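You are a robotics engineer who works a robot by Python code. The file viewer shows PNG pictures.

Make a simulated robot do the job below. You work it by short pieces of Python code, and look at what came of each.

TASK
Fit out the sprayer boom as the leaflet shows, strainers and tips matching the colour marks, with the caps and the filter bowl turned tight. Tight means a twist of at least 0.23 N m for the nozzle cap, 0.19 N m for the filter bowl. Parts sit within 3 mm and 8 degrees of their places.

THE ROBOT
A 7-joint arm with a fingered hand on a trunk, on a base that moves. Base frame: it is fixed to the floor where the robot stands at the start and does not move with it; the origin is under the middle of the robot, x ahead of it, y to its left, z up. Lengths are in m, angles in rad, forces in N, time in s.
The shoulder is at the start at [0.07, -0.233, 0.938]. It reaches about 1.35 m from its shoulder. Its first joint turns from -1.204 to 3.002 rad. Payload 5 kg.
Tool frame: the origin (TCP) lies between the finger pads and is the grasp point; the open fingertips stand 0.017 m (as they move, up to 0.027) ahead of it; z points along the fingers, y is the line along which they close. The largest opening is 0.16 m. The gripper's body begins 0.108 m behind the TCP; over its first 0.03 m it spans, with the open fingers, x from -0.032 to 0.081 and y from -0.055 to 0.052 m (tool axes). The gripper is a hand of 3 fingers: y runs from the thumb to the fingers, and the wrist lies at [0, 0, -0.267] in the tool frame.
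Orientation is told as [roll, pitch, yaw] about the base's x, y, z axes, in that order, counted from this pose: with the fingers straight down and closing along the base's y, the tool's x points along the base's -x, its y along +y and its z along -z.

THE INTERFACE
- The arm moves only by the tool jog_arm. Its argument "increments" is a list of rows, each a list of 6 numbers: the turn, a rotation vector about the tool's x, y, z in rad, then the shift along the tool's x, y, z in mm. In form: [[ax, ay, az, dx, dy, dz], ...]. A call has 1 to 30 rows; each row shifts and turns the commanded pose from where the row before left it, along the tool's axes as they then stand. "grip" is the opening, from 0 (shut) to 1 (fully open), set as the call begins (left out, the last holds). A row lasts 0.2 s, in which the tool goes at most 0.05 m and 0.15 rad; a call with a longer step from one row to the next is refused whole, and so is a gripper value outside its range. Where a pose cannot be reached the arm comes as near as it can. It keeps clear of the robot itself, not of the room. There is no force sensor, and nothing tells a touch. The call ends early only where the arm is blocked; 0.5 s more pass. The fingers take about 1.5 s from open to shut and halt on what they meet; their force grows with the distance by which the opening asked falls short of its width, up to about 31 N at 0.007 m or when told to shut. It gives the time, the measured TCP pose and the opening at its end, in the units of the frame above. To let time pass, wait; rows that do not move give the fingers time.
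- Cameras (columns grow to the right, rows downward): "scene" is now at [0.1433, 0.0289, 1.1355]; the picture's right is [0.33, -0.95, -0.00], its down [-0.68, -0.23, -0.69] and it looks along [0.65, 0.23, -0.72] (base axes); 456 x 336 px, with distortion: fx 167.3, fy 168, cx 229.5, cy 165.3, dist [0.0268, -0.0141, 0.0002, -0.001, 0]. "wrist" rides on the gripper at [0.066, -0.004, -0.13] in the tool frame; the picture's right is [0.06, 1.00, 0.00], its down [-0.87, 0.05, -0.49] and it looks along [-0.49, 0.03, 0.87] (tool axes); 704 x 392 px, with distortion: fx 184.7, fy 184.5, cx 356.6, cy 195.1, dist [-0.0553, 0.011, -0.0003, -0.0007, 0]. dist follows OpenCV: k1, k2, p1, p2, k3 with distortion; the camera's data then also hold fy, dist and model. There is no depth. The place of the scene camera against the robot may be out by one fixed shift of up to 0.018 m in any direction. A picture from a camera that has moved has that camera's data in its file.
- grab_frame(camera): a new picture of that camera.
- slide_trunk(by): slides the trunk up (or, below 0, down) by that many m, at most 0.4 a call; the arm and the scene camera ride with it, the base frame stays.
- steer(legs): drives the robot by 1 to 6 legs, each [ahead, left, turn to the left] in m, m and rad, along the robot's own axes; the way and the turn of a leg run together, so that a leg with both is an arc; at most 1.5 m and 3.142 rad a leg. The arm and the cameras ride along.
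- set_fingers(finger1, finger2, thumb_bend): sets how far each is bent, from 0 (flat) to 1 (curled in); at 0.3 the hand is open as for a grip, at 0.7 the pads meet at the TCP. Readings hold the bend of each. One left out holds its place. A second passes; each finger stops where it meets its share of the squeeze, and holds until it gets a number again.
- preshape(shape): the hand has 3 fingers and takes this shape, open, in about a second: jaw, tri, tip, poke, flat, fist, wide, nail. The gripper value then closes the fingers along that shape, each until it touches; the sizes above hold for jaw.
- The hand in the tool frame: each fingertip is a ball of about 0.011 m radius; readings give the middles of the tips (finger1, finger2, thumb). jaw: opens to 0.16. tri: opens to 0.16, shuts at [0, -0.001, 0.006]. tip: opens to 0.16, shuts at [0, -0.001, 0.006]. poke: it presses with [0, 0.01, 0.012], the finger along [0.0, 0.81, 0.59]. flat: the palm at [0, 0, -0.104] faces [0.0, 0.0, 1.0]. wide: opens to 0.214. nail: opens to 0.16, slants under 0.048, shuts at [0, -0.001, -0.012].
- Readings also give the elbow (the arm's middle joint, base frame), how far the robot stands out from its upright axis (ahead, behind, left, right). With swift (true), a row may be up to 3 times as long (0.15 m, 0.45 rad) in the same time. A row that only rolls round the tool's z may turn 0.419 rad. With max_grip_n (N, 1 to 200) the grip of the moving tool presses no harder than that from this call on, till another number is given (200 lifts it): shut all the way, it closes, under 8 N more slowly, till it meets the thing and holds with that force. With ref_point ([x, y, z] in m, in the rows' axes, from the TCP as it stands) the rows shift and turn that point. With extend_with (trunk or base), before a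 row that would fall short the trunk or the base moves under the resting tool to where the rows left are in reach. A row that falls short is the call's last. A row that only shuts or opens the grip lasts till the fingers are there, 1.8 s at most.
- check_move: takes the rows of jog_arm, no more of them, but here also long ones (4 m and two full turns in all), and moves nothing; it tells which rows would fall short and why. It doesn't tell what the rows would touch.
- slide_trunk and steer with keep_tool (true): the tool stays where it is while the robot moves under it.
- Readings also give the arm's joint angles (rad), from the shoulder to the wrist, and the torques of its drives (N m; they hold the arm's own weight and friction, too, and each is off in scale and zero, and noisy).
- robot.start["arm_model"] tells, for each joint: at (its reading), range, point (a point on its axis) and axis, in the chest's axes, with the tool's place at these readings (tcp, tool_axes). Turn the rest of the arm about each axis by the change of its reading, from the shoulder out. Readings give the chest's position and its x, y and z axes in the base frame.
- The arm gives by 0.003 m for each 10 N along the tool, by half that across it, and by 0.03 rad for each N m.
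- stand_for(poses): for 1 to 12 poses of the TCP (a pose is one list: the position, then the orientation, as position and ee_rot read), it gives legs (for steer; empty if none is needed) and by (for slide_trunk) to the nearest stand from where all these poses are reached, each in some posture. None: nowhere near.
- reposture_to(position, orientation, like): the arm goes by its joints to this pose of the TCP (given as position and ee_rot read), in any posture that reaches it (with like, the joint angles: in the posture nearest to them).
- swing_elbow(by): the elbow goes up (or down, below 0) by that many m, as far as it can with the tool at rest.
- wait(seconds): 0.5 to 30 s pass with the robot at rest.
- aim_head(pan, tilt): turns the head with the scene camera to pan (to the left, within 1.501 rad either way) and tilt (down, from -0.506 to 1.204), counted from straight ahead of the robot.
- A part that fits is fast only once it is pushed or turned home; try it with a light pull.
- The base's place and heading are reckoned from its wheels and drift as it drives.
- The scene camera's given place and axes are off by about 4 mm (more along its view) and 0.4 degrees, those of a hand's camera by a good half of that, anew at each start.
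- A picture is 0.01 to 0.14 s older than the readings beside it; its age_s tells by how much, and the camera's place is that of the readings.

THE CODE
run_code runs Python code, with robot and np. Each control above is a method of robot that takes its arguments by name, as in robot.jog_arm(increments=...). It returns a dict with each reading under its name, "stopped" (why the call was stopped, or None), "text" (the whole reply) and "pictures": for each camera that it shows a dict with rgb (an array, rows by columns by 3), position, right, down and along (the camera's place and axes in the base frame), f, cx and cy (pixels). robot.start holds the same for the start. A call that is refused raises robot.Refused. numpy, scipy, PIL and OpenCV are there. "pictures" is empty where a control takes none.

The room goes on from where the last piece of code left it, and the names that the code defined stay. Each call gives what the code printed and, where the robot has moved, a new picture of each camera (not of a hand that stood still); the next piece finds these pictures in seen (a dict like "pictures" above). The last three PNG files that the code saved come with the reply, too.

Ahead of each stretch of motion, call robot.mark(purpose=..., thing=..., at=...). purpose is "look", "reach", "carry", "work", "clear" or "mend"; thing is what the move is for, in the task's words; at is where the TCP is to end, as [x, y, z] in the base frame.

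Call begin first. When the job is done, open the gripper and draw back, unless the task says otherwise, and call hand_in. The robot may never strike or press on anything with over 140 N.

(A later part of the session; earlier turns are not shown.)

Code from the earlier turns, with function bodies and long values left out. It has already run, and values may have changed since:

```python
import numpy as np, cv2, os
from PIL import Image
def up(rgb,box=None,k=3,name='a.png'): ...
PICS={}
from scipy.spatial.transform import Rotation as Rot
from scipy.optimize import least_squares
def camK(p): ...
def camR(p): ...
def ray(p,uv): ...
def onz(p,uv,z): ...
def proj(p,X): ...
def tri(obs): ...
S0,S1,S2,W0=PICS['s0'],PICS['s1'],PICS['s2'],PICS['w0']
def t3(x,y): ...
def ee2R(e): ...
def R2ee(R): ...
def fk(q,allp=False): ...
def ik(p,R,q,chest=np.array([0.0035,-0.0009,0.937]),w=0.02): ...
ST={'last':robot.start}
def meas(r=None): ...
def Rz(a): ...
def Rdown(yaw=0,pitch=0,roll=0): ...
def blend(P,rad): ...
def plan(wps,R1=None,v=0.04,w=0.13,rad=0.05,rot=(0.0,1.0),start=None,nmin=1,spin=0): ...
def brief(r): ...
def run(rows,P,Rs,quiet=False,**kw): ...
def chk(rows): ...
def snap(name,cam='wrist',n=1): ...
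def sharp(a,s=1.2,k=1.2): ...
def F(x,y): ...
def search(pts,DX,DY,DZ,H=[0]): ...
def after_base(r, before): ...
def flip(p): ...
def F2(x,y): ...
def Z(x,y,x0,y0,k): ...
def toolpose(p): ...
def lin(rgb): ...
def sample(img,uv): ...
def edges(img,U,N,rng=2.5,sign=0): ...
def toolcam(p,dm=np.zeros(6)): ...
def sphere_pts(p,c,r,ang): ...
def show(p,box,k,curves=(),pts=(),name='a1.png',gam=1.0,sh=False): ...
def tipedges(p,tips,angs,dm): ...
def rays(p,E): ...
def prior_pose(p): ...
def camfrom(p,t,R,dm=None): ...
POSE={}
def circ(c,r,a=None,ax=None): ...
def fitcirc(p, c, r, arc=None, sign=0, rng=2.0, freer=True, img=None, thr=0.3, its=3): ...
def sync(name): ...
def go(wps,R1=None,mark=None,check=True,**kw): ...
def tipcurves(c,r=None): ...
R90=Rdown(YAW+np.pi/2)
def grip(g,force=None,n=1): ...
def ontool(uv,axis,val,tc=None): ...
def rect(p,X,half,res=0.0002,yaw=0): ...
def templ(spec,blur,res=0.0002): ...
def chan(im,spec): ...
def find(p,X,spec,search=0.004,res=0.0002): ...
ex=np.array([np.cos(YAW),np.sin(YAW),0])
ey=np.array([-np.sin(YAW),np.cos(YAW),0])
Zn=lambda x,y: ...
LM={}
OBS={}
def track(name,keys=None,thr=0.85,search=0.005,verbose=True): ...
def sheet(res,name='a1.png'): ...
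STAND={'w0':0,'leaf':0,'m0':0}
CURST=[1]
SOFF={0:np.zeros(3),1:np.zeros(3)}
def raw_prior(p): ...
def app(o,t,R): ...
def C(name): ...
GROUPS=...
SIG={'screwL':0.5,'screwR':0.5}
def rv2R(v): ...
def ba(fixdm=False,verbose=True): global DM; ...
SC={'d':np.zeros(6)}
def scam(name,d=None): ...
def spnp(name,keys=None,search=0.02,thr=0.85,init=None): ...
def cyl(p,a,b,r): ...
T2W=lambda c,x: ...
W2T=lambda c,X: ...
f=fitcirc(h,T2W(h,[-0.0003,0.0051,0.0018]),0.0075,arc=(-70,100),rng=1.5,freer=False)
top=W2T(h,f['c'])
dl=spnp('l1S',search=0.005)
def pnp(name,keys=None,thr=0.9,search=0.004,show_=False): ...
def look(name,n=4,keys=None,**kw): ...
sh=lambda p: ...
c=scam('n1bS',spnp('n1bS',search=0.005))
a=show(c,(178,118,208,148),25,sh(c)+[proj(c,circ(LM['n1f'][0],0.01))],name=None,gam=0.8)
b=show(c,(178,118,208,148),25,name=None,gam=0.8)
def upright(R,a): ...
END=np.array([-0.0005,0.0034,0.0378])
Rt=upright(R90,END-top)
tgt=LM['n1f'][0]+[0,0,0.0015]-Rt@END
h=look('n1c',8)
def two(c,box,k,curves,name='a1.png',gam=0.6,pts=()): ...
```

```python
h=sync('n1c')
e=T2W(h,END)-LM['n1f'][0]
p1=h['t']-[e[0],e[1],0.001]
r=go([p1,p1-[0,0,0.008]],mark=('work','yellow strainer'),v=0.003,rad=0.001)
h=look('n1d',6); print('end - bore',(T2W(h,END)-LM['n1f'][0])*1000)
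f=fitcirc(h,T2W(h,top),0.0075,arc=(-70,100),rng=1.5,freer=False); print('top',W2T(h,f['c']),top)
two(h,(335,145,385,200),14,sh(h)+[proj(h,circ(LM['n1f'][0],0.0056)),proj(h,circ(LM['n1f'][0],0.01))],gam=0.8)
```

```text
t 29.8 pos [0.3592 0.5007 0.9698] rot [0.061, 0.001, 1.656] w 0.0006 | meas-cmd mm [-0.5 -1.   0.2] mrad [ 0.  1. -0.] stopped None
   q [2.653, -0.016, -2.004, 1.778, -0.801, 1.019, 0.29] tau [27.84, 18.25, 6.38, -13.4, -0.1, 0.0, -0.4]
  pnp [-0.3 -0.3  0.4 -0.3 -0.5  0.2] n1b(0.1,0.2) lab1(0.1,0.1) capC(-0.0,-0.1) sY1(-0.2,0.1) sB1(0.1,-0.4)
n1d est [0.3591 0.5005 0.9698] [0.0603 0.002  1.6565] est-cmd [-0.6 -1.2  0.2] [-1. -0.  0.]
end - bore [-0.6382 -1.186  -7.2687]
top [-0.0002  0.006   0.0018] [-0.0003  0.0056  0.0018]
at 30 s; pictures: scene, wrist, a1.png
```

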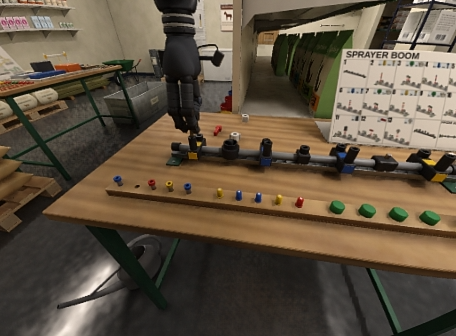

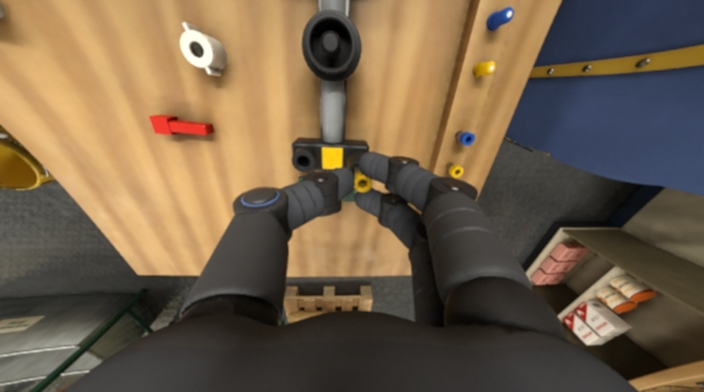

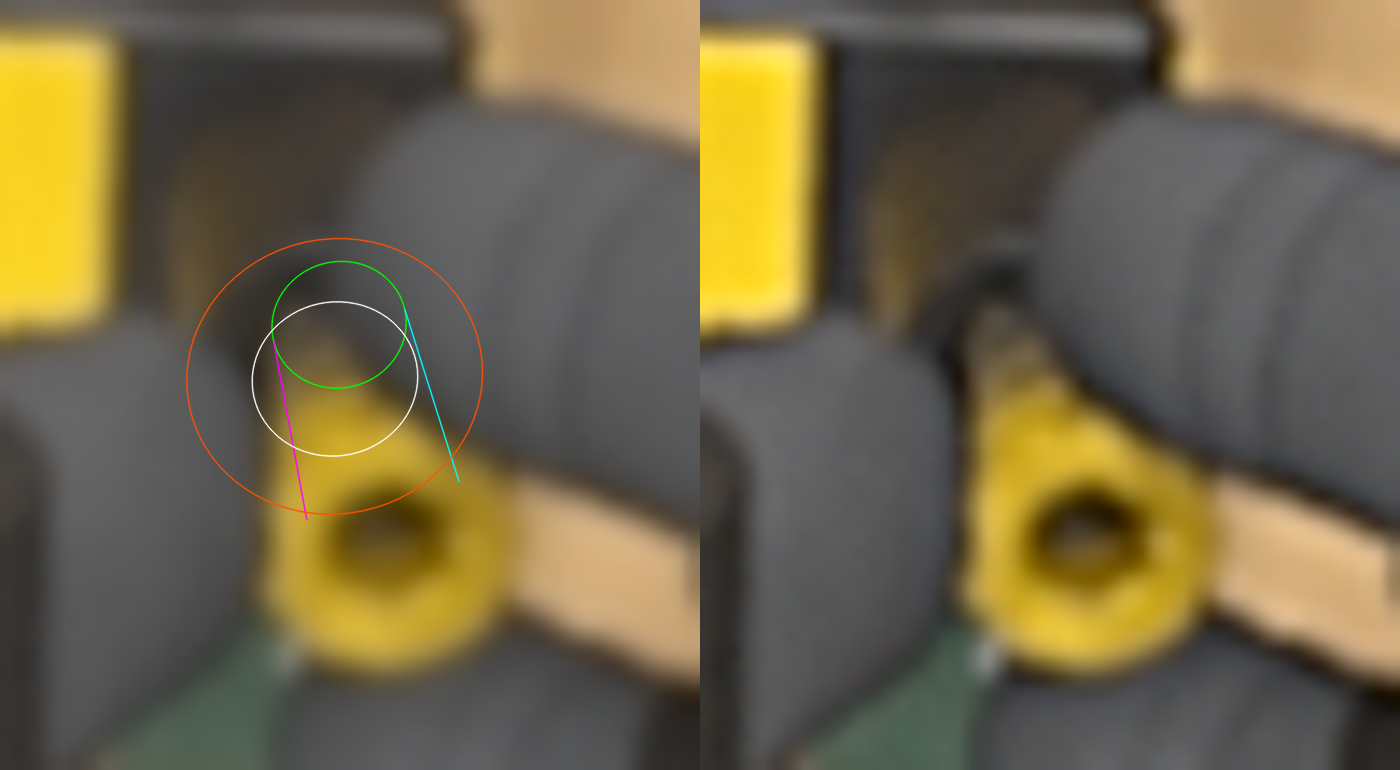

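```python
h=sync('n1d')
r=go([[0.3595,0.5015,0.9562]],mark=('work','yellow strainer'),v=0.005)
h=look('n1e',4)
f=fitcirc(h,T2W(h,top),0.0075,arc=(-70,100),rng=1.5,freer=False); print('top',W2T(h,f['c']),top,f['c'])
robot.mark(purpose='clear',thing='yellow strainer',at=list(map(float,h['t'])))
r=grip(0.15)
h=look('n1f_',6)
seat=LM['n1f'][0]+[0,0,0.007]
two(h,(335,145,385,200),14,[proj(h,circ(seat,0.0075)),proj(h,circ(LM['n1f'][0],0.01))],gam=0.8)
```

```text
t 31.1 pos [0.3605 0.5016 0.9563] rot [0.061, 0.0, 1.656] w 0.0008 | meas-cmd mm [1.  0.1 0.1] mrad [ 2.  1. -1.] stopped None
   q [2.644, -0.023, -2.014, 1.789, -0.777, 1.0, 0.309] tau [26.35, 16.87, 5.37, -11.87, -0.2, -0.24, -0.48]
  pnp [ 0.2 -0.5  0.9 -0.4 -0.7 -0.1] n1b(0.1,0.2) capC(-0.1,-0.1) sY1(-0.1,0.1) sB1(0.0,-0.2)
n1e est [0.3603 0.5018 0.9576] [0.0606 0.0012 1.6564] est-cmd [0.8 0.3 1.4] [ 1.  0. -0.]
top [-0.0004  0.0055  0.0018] [-0.0003  0.0056  0.0018] [0.3546 0.5018 0.9562]
t 32.2 pos [0.3602 0.501  0.9558] rot [0.058, -0.001, 1.656] w 0.0251 | meas-cmd mm [ 0.7 -0.5 -0.4] mrad [ 3. -2. -1.] stopped None
   q [2.644, -0.023, -2.014, 1.792, -0.775, 0.997, 0.311] tau [29.08, 18.2, 6.31, -13.39, -0.1, -0.08, -0.45]
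   tips [[0.0149, 0.0234, 0.0064], [-0.0148, 0.0237, 0.0064], [0.0005, -0.0247, 0.0054]] [0.64, 0.64, 0.64]
  pnp [-0.   0.2  0.4 -0.3 -0.4  1. ] n1b(0.1,0.3) screwL(-0.2,-0.5) capC(-0.1,0.0) sB1(0.1,-0.1)
n1f_ est [0.36   0.5015 0.956 ] [0.0589 0.     1.6568] est-cmd [ 0.5 -0.  -0.2] [ 2. -1.  0.]
at 32 s; pictures: scene, wrist, a1.png
```

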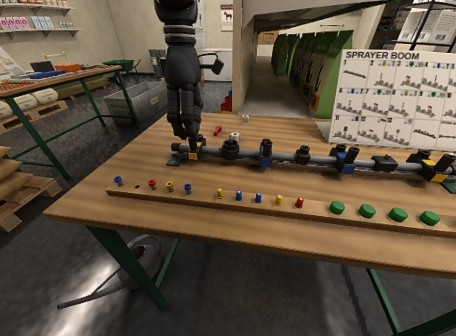

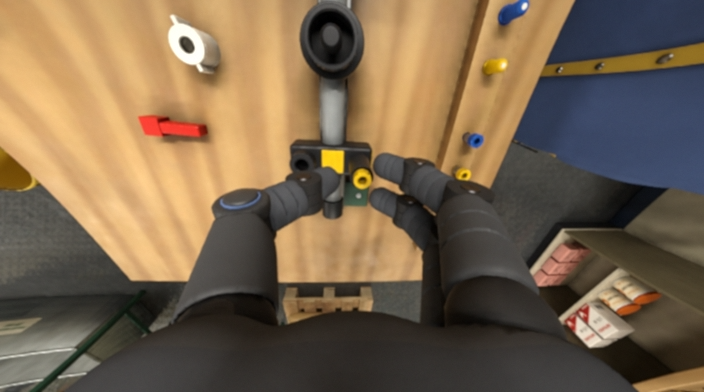

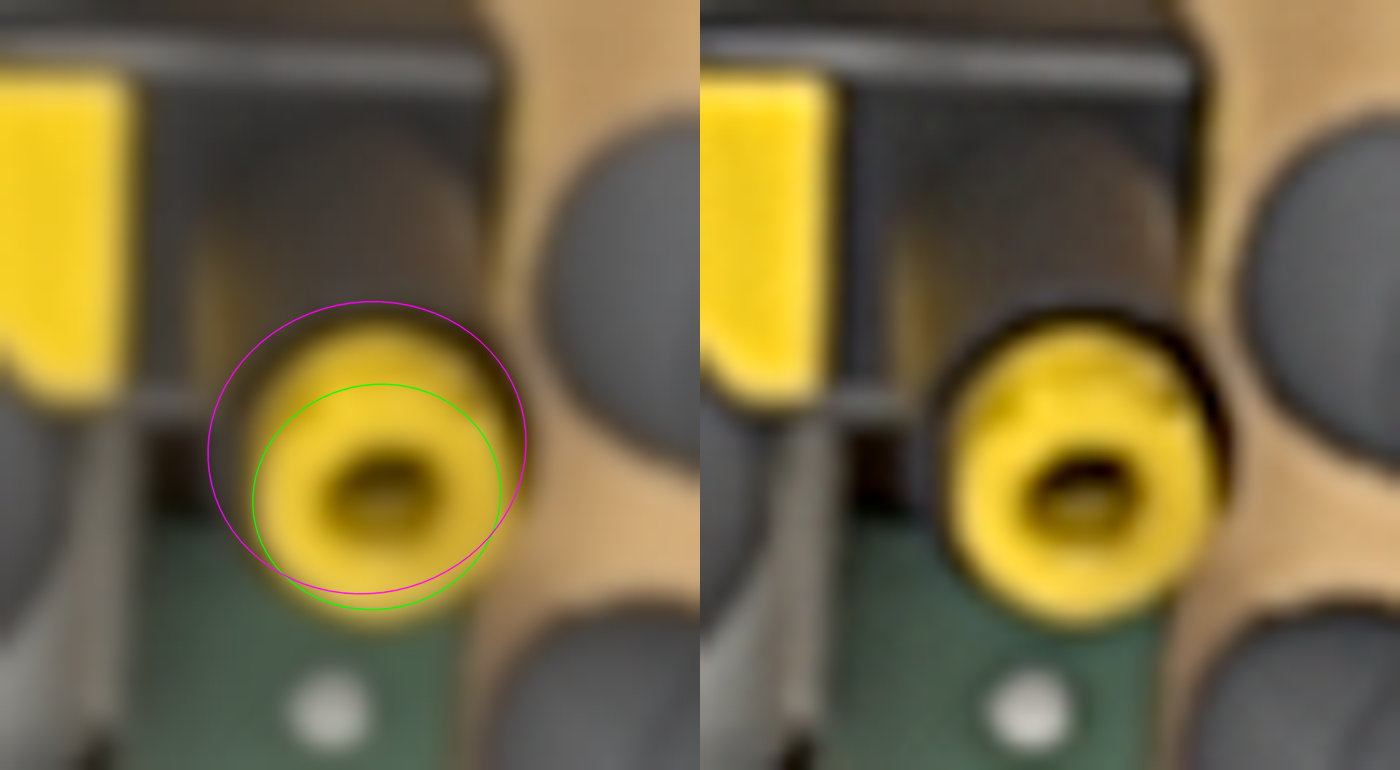

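```python
h=C('n1f_')
a=show(h,(470,0,540,85),10,name=None,sh=True); b=show(C('n1a'),(435,0,505,85),10,name=None,sh=True)
Image.fromarray(np.hstack([a,b])).save('a1.png')
show(S1,(160,122,235,190),14,name='a2.png')
m=C('m1')
for k,uv in [('tY0',(552,612)),('tB0',(611,618)),('tB1',(671,623)),('tY1',(732,628)),('tR',(793,632)),('g1',(897,637)),('g2',(977,641)),('g3',(1058,645)),('g4',(1138,650))]:
    X=onz(m,F2(*uv),0.88); print(k,X,(X-LM['sB1'][0])@ex,(X-LM['sB1'][0])@ey)
```

```text
tY0 [0.2314 0.3901 0.88  ] 0.0004977131383631843 -0.07222282706043069
tB0 [0.2347 0.3483 0.88  ] 0.00025721730514987847 -0.11422294794934562
tB1 [0.2383 0.3067 0.88  ] 0.00032843137571263273 -0.15591234410958424
tY1 [0.2416 0.2651 0.88  ] 8.269196158452098e-05 -0.19767425915471082
tR [0.2451 0.2238 0.88  ] 7.441678766469847e-05 -0.23910839526030486
g1 [0.2515 0.1533 0.88  ] 0.0004184812597780755 -0.3099292846633762
g2 [0.2559 0.0985 0.88  ] 0.00018619790394038165 -0.36488723978432014
g3 [0.2605 0.0428 0.88  ] 5.681560897088605e-06 -0.4207904585291012
g4 [ 0.2649 -0.0113  0.88  ] -0.00022029196523582978 -0.4749965609453984
at 32 s; pictures: a1.png, a2.png
```

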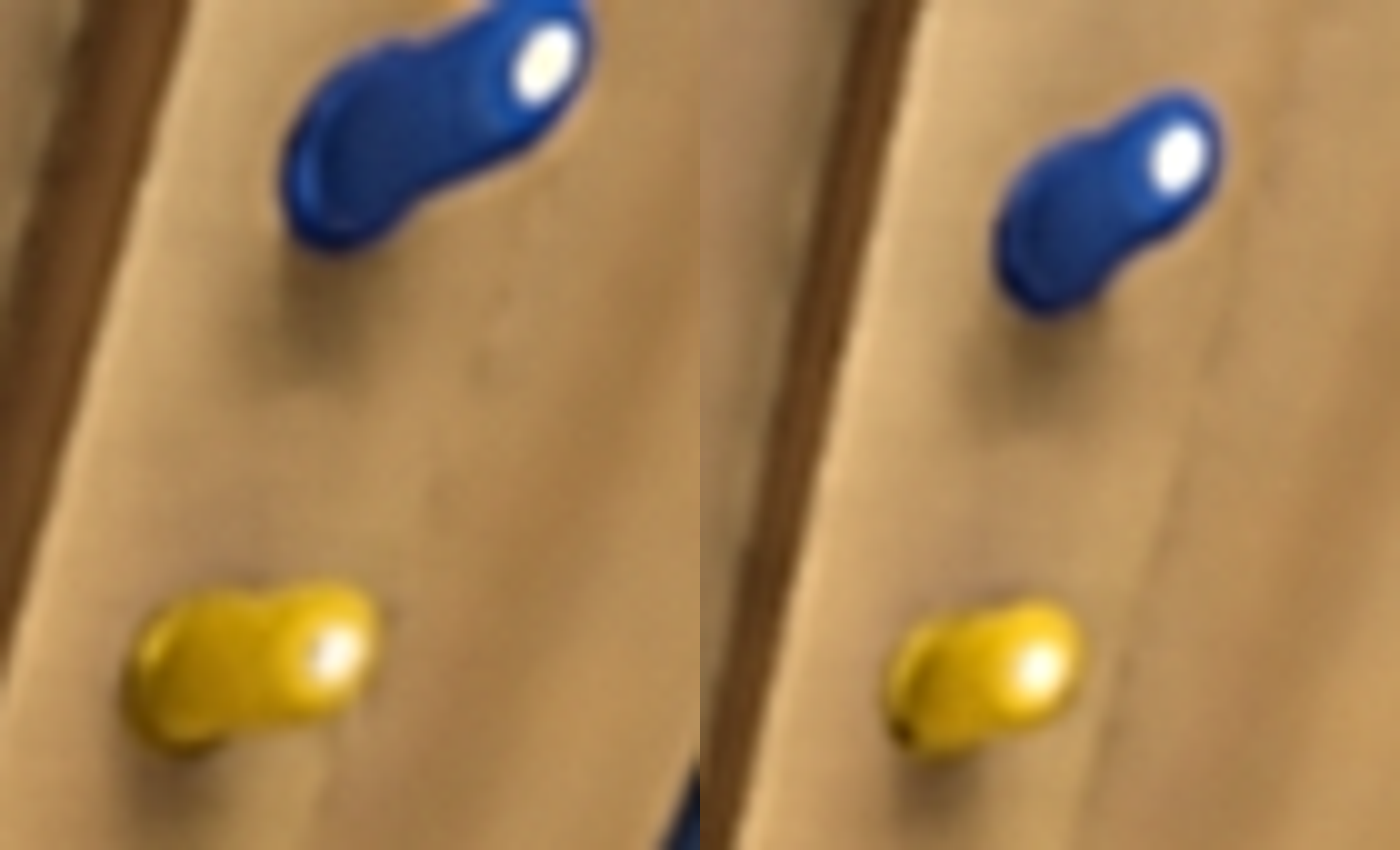

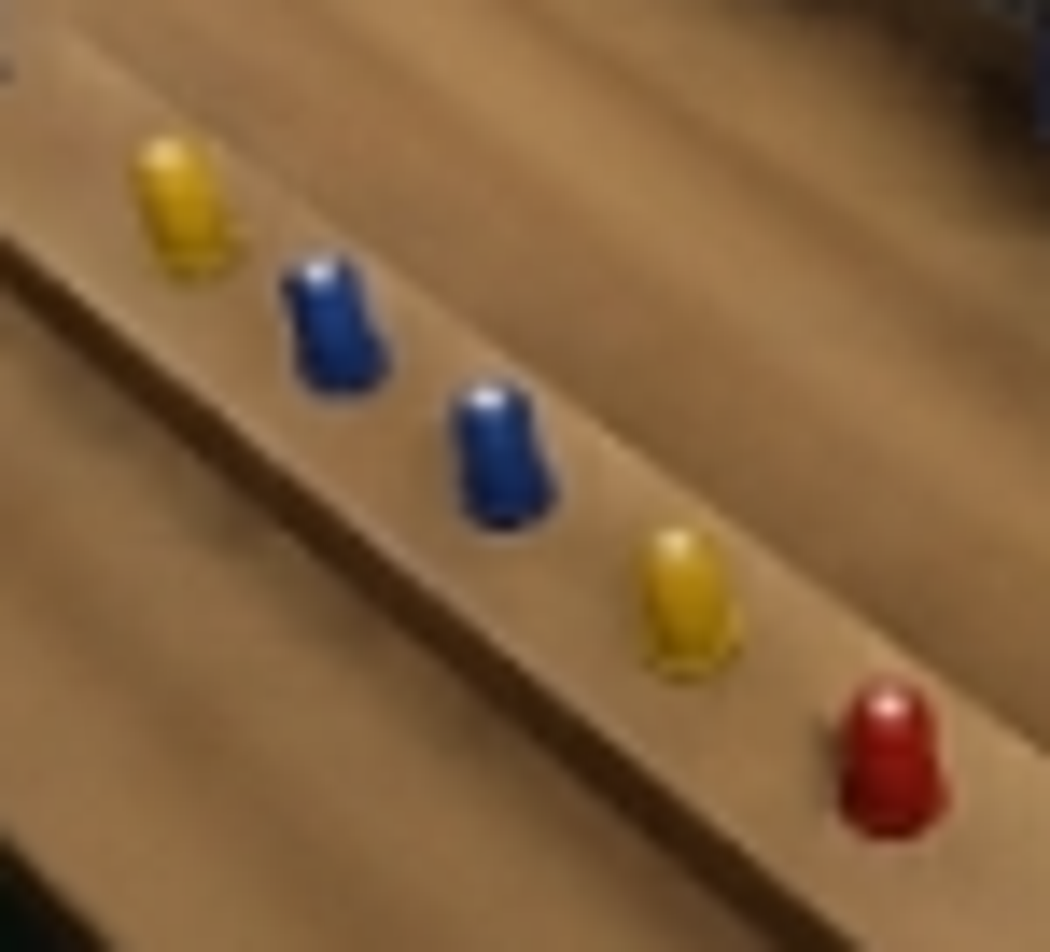

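```python
from skimage import measure as _m
```

```text
Traceback (most recent call last):
  File "code36", line 2, in <module>
    from skimage import measure as _m
ModuleNotFoundError: No module named 'skimage'
at 32 s; pictures: none, as the robot has not moved
```

```python
def colorness(rgb,col):
    a=rgb.astype(float)+8
    if col=='b': return (a[...,2]-a[...,0])/255
    if col=='y': return (a[...,1]-a[...,2])/(a[...,1]+a[...,2])
    if col=='r': return (a[...,0]-a[...,1])/(a[...,0]+a[...,1])
    if col=='gr': return (a[...,1]-a[...,0])/255
    if col=='w': return a[...,2]/255
    if col=='k': return -a[...,0]/255
def contour(p,uv,half,col,level=None,k=8):
    x0,y0=int(uv[0])-half,int(uv[1])-half; x0=max(x0,0); y0=max(y0,0)
    a=colorness(p['rgb'][y0:y0+2*half,x0:x0+2*half],col).astype(np.float32)
    A=cv2.resize(a,None,fx=k,fy=k,interpolation=cv2.INTER_CUBIC)
    if level is None:
        bg=np.median(np.r_[a[0],a[-1],a[:,0],a[:,-1]]); fg=np.median(a[a>bg+0.6*(np.percentile(a,99)-bg)]); level=(bg+fg)/2
    cs,_=cv2.findContours((A>level).astype(np.uint8),cv2.RETR_EXTERNAL,cv2.CHAIN_APPROX_NONE)
    pt=((uv[0]-x0+.5)*k,(uv[1]-y0+.5)*k); c=max(cs,key=lambda c:cv2.pointPolygonTest(c,pt,True))[::6,0].astype(float)
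    c=c[(c.min(1)>k)&(c[:,0]<A.shape[1]-k)&(c[:,1]<A.shape[0]-k)]
    return (c+.5)/k-.5+[x0,y0]
def rays2(p,U):
    n=cv2.undistortPointsIter(np.array(U,float)[:,None,:],camK(p),np.array(p['dist'],float),None,None,(3,50,1e-10))[:,0]
    d=np.c_[n,np.ones(len(n))]@camR(p).T; return np.array(p['position'],float),d
def sil(od,c,zs,rs,Rb=None):
    o,d=od
    if Rb is not None: o=Rb.T@(o-c); d=d@Rb
    else: o=o-c
    t=(zs[None,:]-o[2])/d[:,2:3]; P=o[:2]+t[...,None]*d[:,None,:2]
    return (np.linalg.norm(P,axis=2)-rs[None,:]).min(1)
def tipprof(rf,hf,rb,H,dome,rb2=None):
    rb2=rb if rb2 is None else rb2
    a=np.linspace(0,np.pi/2,12); z=np.r_[np.linspace(0,hf,4),np.linspace(hf,H-dome,25),H-dome+dome*np.sin(a)]
    return z,np.r_[[rf]*4,np.linspace(rb,rb2,25),rb2*np.cos(a)]
def profcurves(p,c,zs,rs,Rb=None,step=3):
    Rb=np.eye(3) if Rb is None else Rb
    pts=np.concatenate([proj(p,circ([0,0,z],r)@Rb.T+c) for z,r in zip(zs,rs)])
    k=10; m0=pts.min(0)-2; im=np.zeros(tuple(((pts.max(0)+2-m0)*k).astype(int)[::-1]),np.uint8)
    for q in pts.reshape(len(zs),-1,2): cv2.fillPoly(im,[((q-m0)*k*16).astype(np.int32)],1,shift=4)
    cs,_=cv2.findContours(im,cv2.RETR_EXTERNAL,cv2.CHAIN_APPROX_NONE); c_=max(cs,key=len)[::step,0]/k+m0
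    return [np.vstack([c_,c_[:1]])]
X=np.array([0.2347,0.3483,0.88]); data=[]
for n in ['n1a','n1c','n1f_','m1']:
    c=C(n); U=contour(c,proj(c,X)[0],24 if n!='m1' else 12,'b'); data.append((n,c,U,rays2(c,U)))
def f(x): return np.concatenate([sil(od,x[:3],*tipprof(*x[3:])) for _,_,_,od in data])*1000
so=least_squares(f,[0.2347,0.3483,0.868,0.007,0.0025,0.0055,0.022,0.005,0.0055],x_scale=0.001,loss='soft_l1',f_scale=0.3); print(so.x*1000,np.std(so.fun))
ims=[]
for n,c,U,od in data:
    u=proj(c,X)[0].astype(int); y0=max(u[1]-20,0); ims.append(show(c,(u[0]-20,y0,u[0]+20,y0+40),9,profcurves(c,so.x[:3],*tipprof(*so.x[3:])),[U],name=None))
Image.fromarray(np.hstack(ims)).save('a1.png')
```

```text
[234.5437 348.8946 872.0127   7.5089   0.852    5.9337  18.7212   1.771    5.8658] 0.17980309812474649
at 32 s; pictures: a1.png
```

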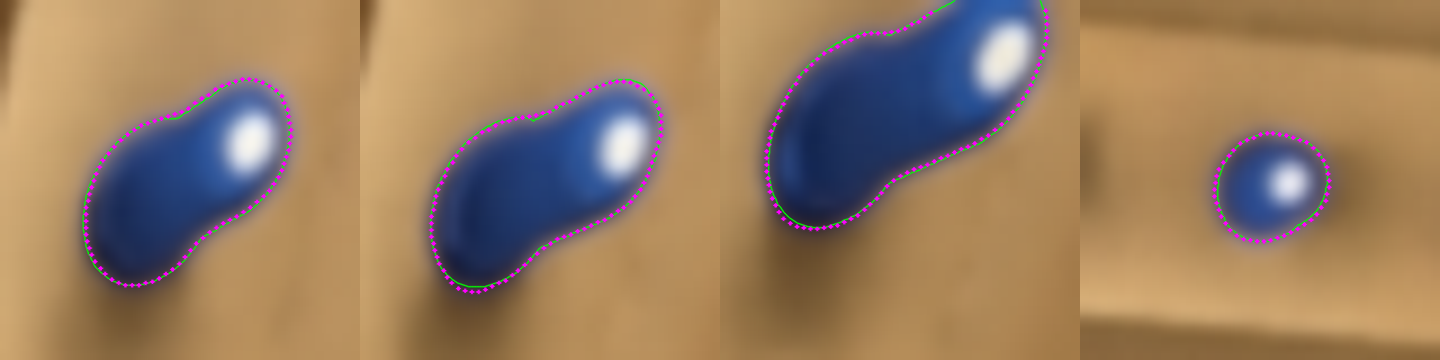

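```python
TIPP=tipprof(0.0075,0.002,0.0059,0.0197,0.002)
for k in ['screwL']: OBS.pop(('n1f_',k),None)
LM['tY0']=[np.array([0.2311,0.3908,0.871]),None]
def track(name,keys=None,thr=0.85,search=0.005,verbose=True):
    c=C(name); out=[]
    for k in (keys or list(LM)):
        if LM[k][1] is None or k in GONE: continue
        f=None if hidden(c,LM[k][0],LM[k][1][2]) else find(c,LM[k][0],LM[k][1],search)
        if f and f['score']>thr: OBS[(name,k)]=f['uv']; out.append((k,f))
        else: OBS.pop((name,k),None)
    if verbose: print(name,' '.join('%s:%.2f(%.1f,%.1f)'%(k,f['score'],*((f['X']-LM[k][0])[:2]*1000)) for k,f in out))
    return out
GONE={'n1f'}
def hidden(c,X,r):
    # is the sight line close to a finger (rough capsule chain)?
    o=W2T(c,c['position']); d=W2T(c,X)-o; D=np.linalg.norm(d); d/=D
    for tp in c['r']['fingertips']:
        tp=np.array(tp); sg=np.sign(tp[1]); kn=np.array([tp[0],sg*(0.058+0.28*abs(tp[1])),-0.04]); b=np.array([tp[0],sg*0.04,-0.11])
        for a_,b_,r0,r1 in((tp,kn,0.0095,0.014),(kn,b,0.016,0.018)):
            for t in np.linspace(0,1,8):
                q=a_+(b_-a_)*t-o; s_=q@d
                if s_<D and np.linalg.norm(q-s_*d)<r0+(r1-r0)*t+r*s_/D*0.8: return True
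    return proj(c,X)[0][1]>300
PIN=np.array([-0.0075,-0.0005,0.019])
h=sync('n1f_')
tgt=LM['tY0'][0]-R90@PIN+[0,0,0.028]
r=go([h['t']+[0,0,0.035],tgt+[0.02,0.02,0.06],tgt],R90,mark=('reach','yellow tip'),grip=0.14,v=0.035,rad=0.03)
h=look('t1a',6)
def fittip(c,X,col,half=22,sel=None):
    U=contour(c,proj(c,X+[0,0,0.008])[0],half,col); 
    if sel is not None: U=U[sel(U)]
    od=rays2(c,U)
    so=least_squares(lambda x:sil(od,np.r_[x[:2],X[2]],*TIPP)*1000,X[:2],x_scale=0.001,loss='soft_l1',f_scale=0.3)
    return np.r_[so.x,X[2]],U,float(np.std(so.fun))
Xt,U,e=fittip(h,LM['tY0'][0],'y'); print(Xt,e,W2T(h,Xt))
two(h,(320,140,390,215),10,profcurves(h,Xt,*TIPP),pts=[U],gam=0.8)
```

```text
t 34.5 pos [0.2339 0.3838 0.9208] rot [0.004, 0.004, 1.657] w 0.0238 | meas-cmd mm [2.7 0.5 2.8] mrad [-4.  4.  1.] stopped None
   q [2.655, 0.225, -1.831, 2.225, -0.827, 0.817, 0.517] tau [22.93, 8.23, 6.53, -11.92, -0.08, -0.06, -0.44]
  pnp [-0.5 -1.3 -0.4 -0.1 -0.   0.4] capC(-0.0,0.0) sR(0.2,0.0) sY1(0.0,0.1) sB1(-0.1,-0.4)
t1a est [0.2328 0.3829 0.9195] [0.004  0.004  1.6574] est-cmd [ 1.6 -0.3  1.5] [-4.  4.  2.]
[0.2309 0.3907 0.871 ] 1.4430190314458737 [-0.0081  0.001   0.0485]
at 34 s; pictures: scene, wrist, a1.png
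```

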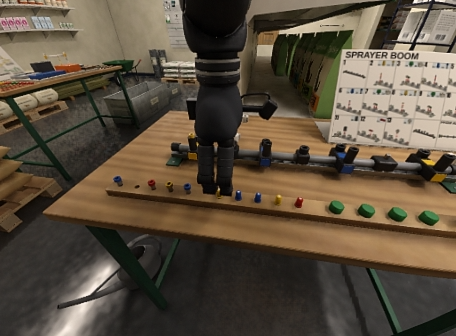

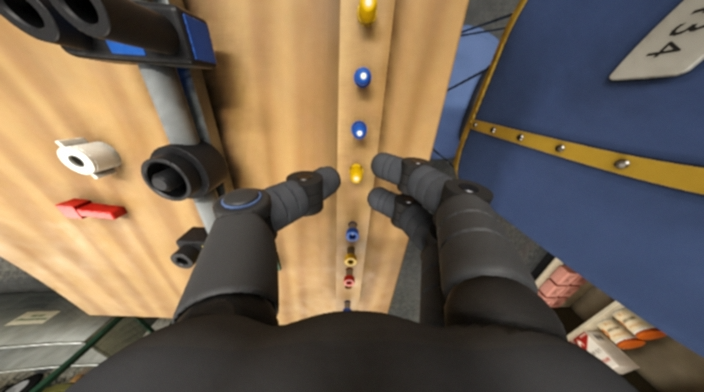

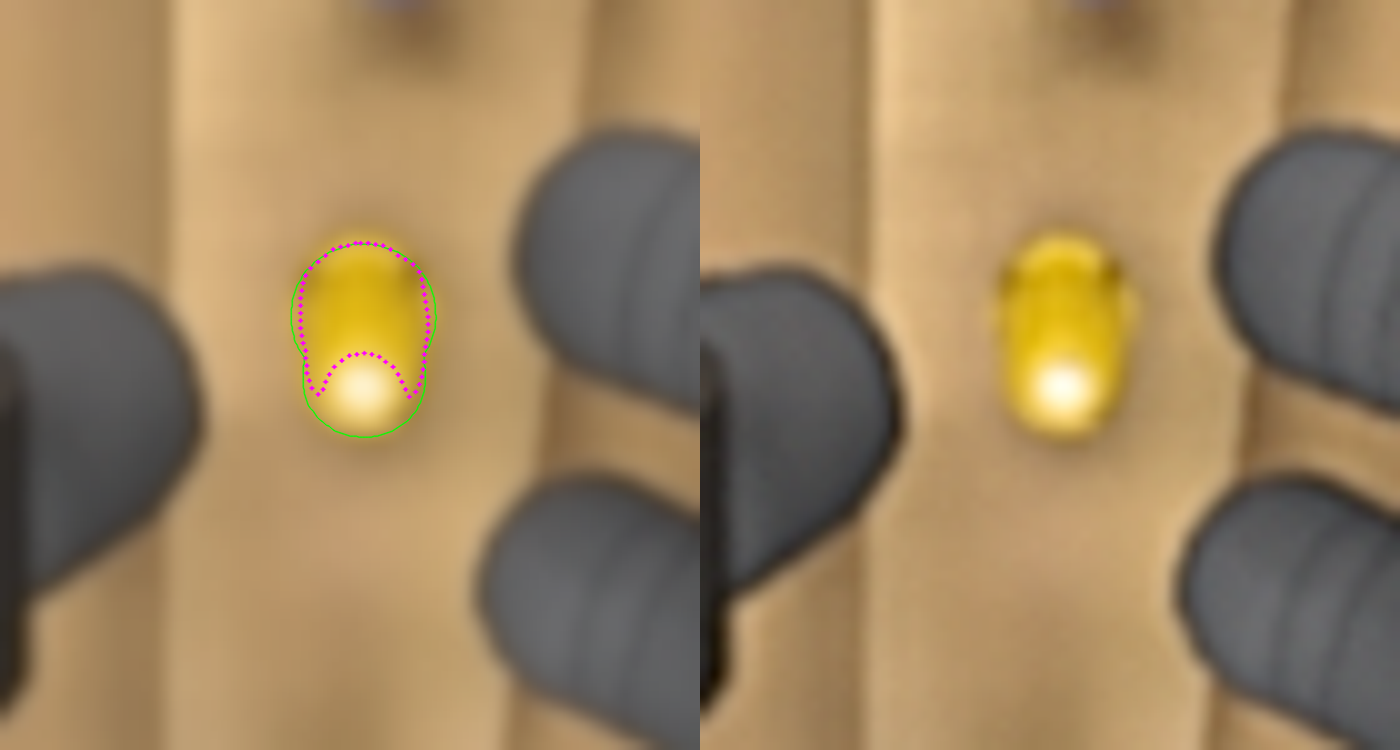

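```python
def find_tip(c,X,spec):
    u=proj(c,X)[0]
    if not(25<u[0]<680 and 18<u[1]<300) or (X-c['position'])@c['along']<0.05: return None
    try: Y,U,e=fittip(c,X-[0,0,0.008],spec[3],half=20)
    except Exception as ex_: return None
    Y=Y+[0,0,0.008]
    return dict(X=Y,uv=proj(c,Y)[0],score=0.99 if e<0.45 and np.linalg.norm(Y-X)<0.005 else 0,patch=np.zeros((4,4,3)))
_find=find
def find(p,X,spec,search=0.004,res=0.0002):
    if spec[0]=='tip': return find_tip(p,np.array(X,float),spec) if p['rgb'].shape[1]>500 else None
    return _find(p,X,spec,search,res)
for k,x in [('tB0',[0.2345,0.3489,0.879]),('tB1',[0.2381,0.307,0.879])]:
    LM[k]=[np.array(x),('tip',0,0.009,'b')]
for n in ['m1','n1a','n1b_','n1c','n1d','t1a']: track(n,['tB0','tB1'])
GROUPS.append(['tB0','tB1'])
ba(verbose=False)
h=sync('t1a'); Xt,U,e=fittip(h,LM['tY0'][0],'y',sel=lambda U:U[:,1]<174.5); print(Xt,e,LM['tB0'][0],LM['tB1'][0])
tgt=Xt-R90@PIN
r=go([tgt+[0,0,0.012],tgt],R90,mark=('reach','yellow tip'),grip=0.1,v=0.012,rad=0.01)
h=look('t1b',6)
v0=proj(h,Xt+[0,0,0.008])[0][1]
Xt2,U,e=fittip(h,Xt,'y',sel=lambda U:U[:,1]<v0+1); print(Xt2,e,W2T(h,Xt2),r['fingertips'])
two(h,(320,150,390,225),10,profcurves(h,Xt2,*TIPP)+tipcurves(h),pts=[U],gam=0.8)
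```

```text
m1 tB0:0.99(0.1,0.0) tB1:0.99(-0.1,-0.2)
n1a tB0:0.99(-0.3,-0.3)
n1b_ 
n1c tB0:0.99(-0.3,-0.1)
n1d tB0:0.99(-0.4,-0.2)
t1a tB0:0.99(0.1,-0.5) tB1:0.99(0.2,-0.4)
DM [-1.1148  0.5854 -2.0806 -3.6471 -1.6436 -2.5244] sd [0.378  0.2823 0.4105 1.1728 1.7701 1.6531] SOFF {0: array([-0.5,  0.1,  0.8]), 1: array([0., 0., 0.])} rms px 0.09088167167675347
[0.231  0.3914 0.871 ] 0.4058585961906043 [0.2346 0.3491 0.8796] [0.2382 0.3072 0.8795]
t 35.7 pos [0.2298 0.3829 0.8897] rot [-0.002, 0.0, 1.656] w 0.0147 | meas-cmd mm [-1.3 -1.  -0.3] mrad [ 0. -2.  0.] stopped None
   q [2.616, 0.213, -1.831, 2.264, -0.82, 0.747, 0.55] tau [23.7, 8.43, 6.95, -11.4, -0.13, -0.23, -0.42]
  pnp [ 0.2  0.1 -0.3 -0.5 -0.3 -0.3] n1b(-0.0,-0.5) capC(-0.1,-0.0) sY1(0.3,-0.1) sB1(0.2,0.0) tB0(-0.0,0.2) tB1(-0.2,0.0)
t1b est [0.2301 0.3834 0.8891] [-0.0027  0.0011  1.6562] est-cmd [-1.  -0.5 -0.9] [-1. -3.  0.]
[0.2309 0.3913 0.871 ] 0.3532127553138177 [-0.0078 -0.0014  0.0181] [[0.0157, 0.018, 0.0075], [-0.0151, 0.0186, 0.0073], [0.0006, -0.0195, 0.0055]]
at 36 s; pictures: scene, wrist, a1.png
```

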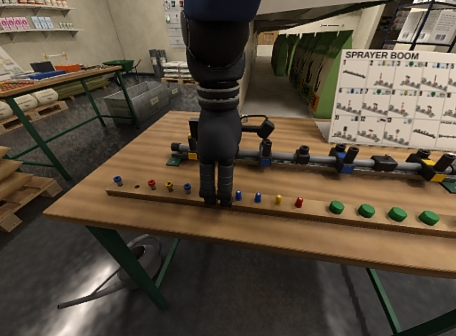

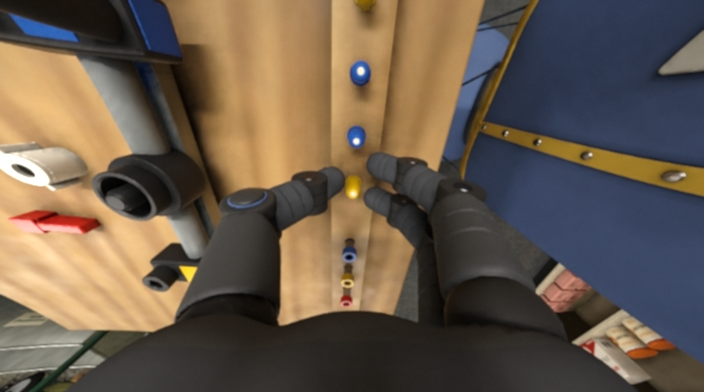

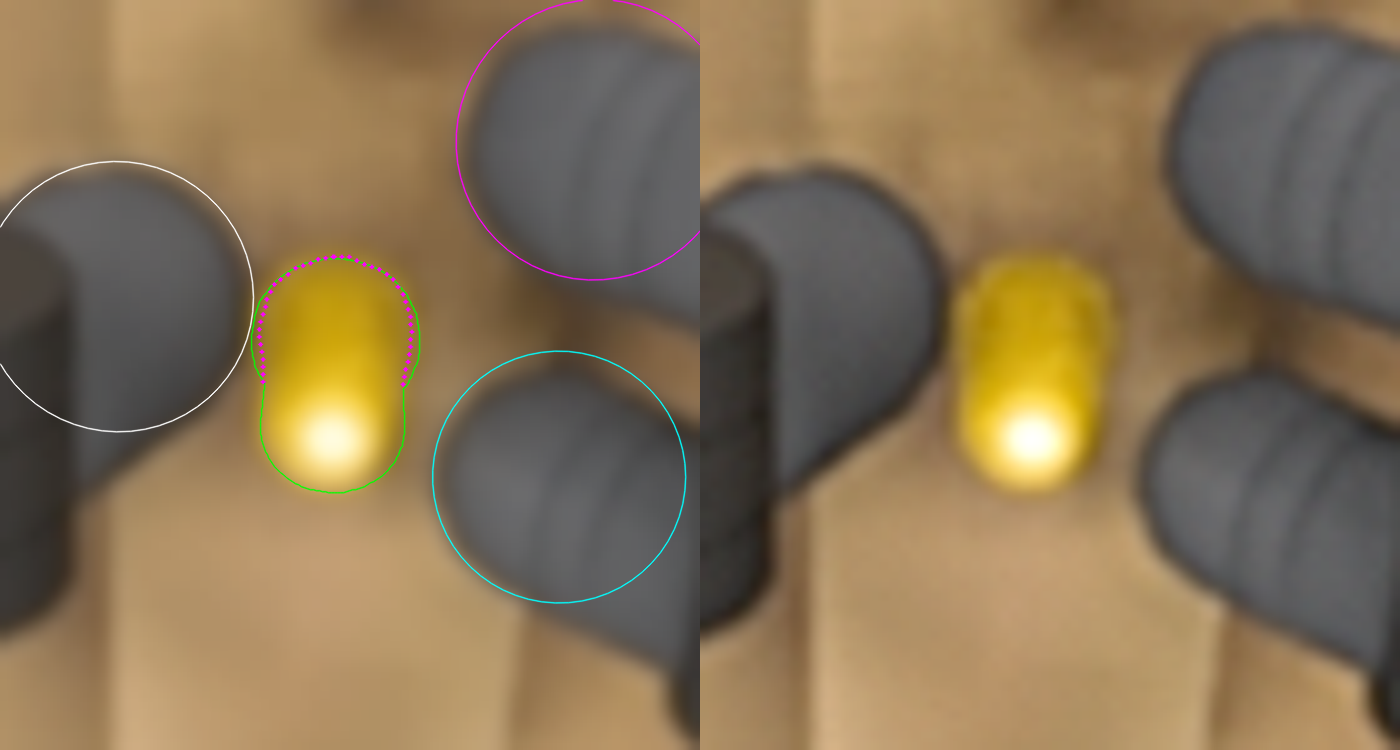

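```python
PIN=np.array([-0.0076,-0.0001,0.0188])
h=sync('t1b')
r=go([Xt2-h['R']@PIN],mark=('reach','yellow tip'))
h=look('t1c',4)
Xt3,U,e=fittip(h,Xt,'y',sel=lambda U:U[:,1]<v0+1); print(Xt3,e,W2T(h,Xt3))
a=show(h,(325,160,385,220),12,profcurves(h,Xt3,*TIPP),name=None,gam=0.8)
if np.linalg.norm((W2T(h,Xt3)-PIN)[:2])<0.001:
    r=grip(0,5); h=look('t1d',6)
    b=show(h,(325,160,385,220),12,profcurves(h,Xt3,*TIPP),name=None,gam=0.8); Image.fromarray(np.hstack([a,b])).save('a1.png')
```

```text
t 36.2 pos [0.2298 0.3845 0.89  ] rot [-0.001, 0.0, 1.656] w 0.0157 | meas-cmd mm [-1.6  0.8  0.2] mrad [ 1.  2. -0.] stopped None
   q [2.615, 0.209, -1.831, 2.258, -0.822, 0.747, 0.546] tau [24.06, 8.45, 6.66, -11.29, -0.21, -0.13, -0.48]
  pnp [ 1.5 -0.6 -0.6 -0.5 -0.7 -0. ] n1b(0.0,-0.4) capC(-0.1,0.0) sY1(0.2,-0.1) sB1(0.3,0.1) tB0(-0.2,-0.0) tB1(-0.1,0.1)
t1c est [0.2315 0.3847 0.8893] [-0.0021  0.0013  1.6562] est-cmd [ 0.1  1.  -0.5] [-0.  1.  0.]
[0.2309 0.3911 0.871 ] 0.840990426224055 [-0.0064  0.0001  0.0183]
at 36 s; pictures: scene, wrist
```

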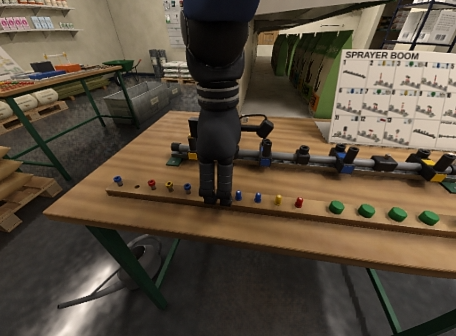

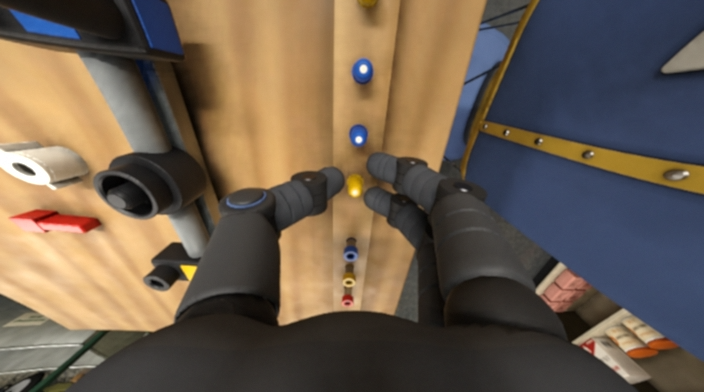

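```python
r=grip(0,5); h=look('t1d',6)
b=show(h,(325,160,385,220),12,profcurves(h,Xt3,*TIPP),name=None,gam=0.8); Image.fromarray(np.hstack([a,b])).save('a1.png')
```

```text
t 37.3 pos [0.2298 0.3844 0.89  ] rot [-0.001, 0.0, 1.656] w 0.003 | meas-cmd mm [-1.6  0.7  0.2] mrad [ 1.  2. -0.] stopped None
   q [2.615, 0.211, -1.831, 2.26, -0.822, 0.747, 0.546] tau [24.22, 7.48, 6.98, -11.28, -0.19, -0.14, -0.39]
   tips [[0.0153, 0.0064, 0.0055], [-0.0147, 0.0126, 0.0079], [0.0001, -0.0142, 0.0043]] [0.71, 0.69, 0.68]
  pnp [ 1.5 -0.7 -0.6 -0.5 -0.7  0.2] n1b(0.0,-0.4) capC(-0.1,0.1) sY1(0.2,-0.1) sB1(0.2,0.1) tB0(-0.2,-0.1) tB1(-0.1,0.1)
t1d est [0.2315 0.3846 0.8893] [-0.0021  0.001   1.6564] est-cmd [ 0.1  0.9 -0.5] [0. 1. 0.]
at 37 s; pictures: scene, wrist, a1.png
```

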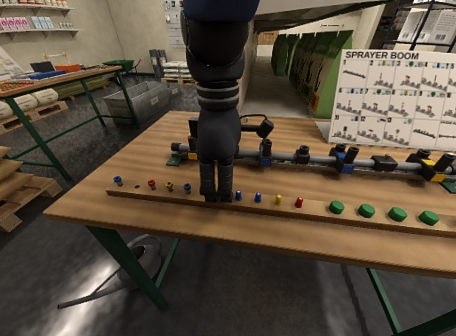

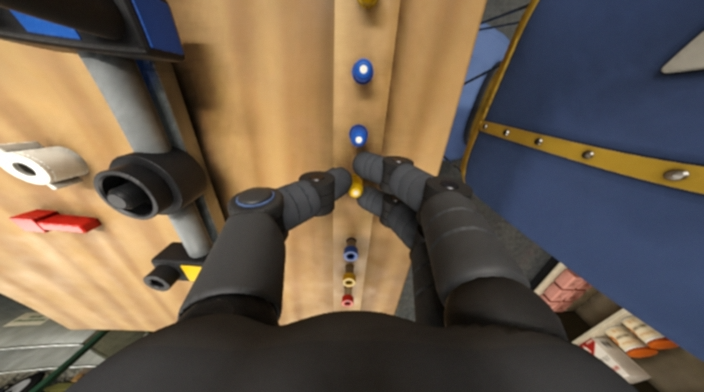

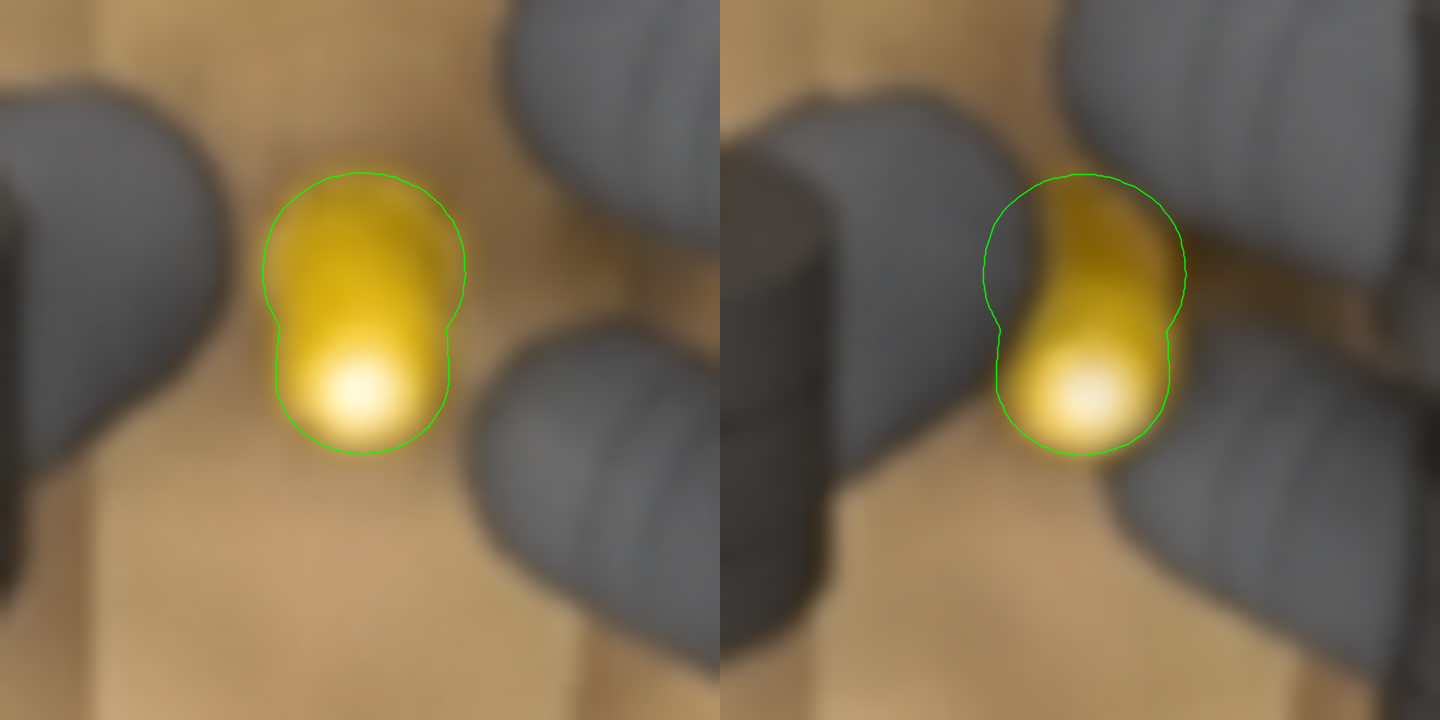

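```python
h=sync('t1d'); TB=W2T(h,Xt3); print(TB)
r=go([h['t']+[0,0,0.035]],mark=('carry','yellow tip'),v=0.01)
h=look('t1e',8); print(r['fingertips'])
Rb=lambda c:c['R']@np.diag([1,-1,-1.])
two(h,(325,160,385,220),12,profcurves(h,T2W(h,TB),*TIPP,Rb=Rb(h)),gam=0.8)
snap('t1eS','scene',n=8); c=scam('t1eS',spnp('t1eS',search=0.005))
u=proj(c,T2W(h,TB))[0].astype(int)
two(c,(u[0]-15,u[1]-15,u[0]+15,u[1]+15),24,profcurves(c,T2W(h,TB),*TIPP,Rb=Rb(h)),name='a2.png',gam=0.7)
```

```text
[-0.0066  0.0001  0.0183]
t 39.0 pos [0.2315 0.3839 0.9256] rot [-0.001, 0.0, 1.656] w 0.001 | meas-cmd mm [-0.  -0.7  1.3] mrad [ 1.  1. -0.] stopped None
   q [2.655, 0.23, -1.819, 2.225, -0.84, 0.819, 0.517] tau [23.73, 7.06, 6.81, -11.92, -0.22, -0.19, -0.4]
  pnp [ 0.4 -0.4 -0.8 -0.6 -1.1 -0.1] capC(-0.1,-0.1) sR(0.1,-0.2) sY1(0.1,0.0) sB1(0.1,-0.3) tB0(0.0,0.3) tB1(-0.2,0.0)
t1e est [0.2317 0.3839 0.9249] [-0.0024  0.0009  1.6563] est-cmd [ 0.1 -0.7  0.6] [ 0. -0. -0.]
[[0.0153, 0.0064, 0.0055], [-0.0149, 0.0137, 0.0073], [0.0, -0.0128, 0.0055]]
Traceback (most recent call last):
  File "code42", line 7, in <module>
    snap('t1eS','scene',n=8); c=scam('t1eS',spnp('t1eS',search=0.005))
                                            ~~~~^^^^^^^^^^^^^^^^^^^^^
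  File "code29", line 12, in spnp
    f=find(c,LM[k][0],LM[k][1],sr,res=0.0004)
  File "code39", line 11, in find
    if spec[0]=='tip': return find_tip(p,np.array(X,float),spec) if p['rgb'].shape[1]>500 else None
       ~~~~^^^
TypeError: 'NoneType' object is not subscriptable
at 39 s; pictures: scene, wrist, a1.png
```

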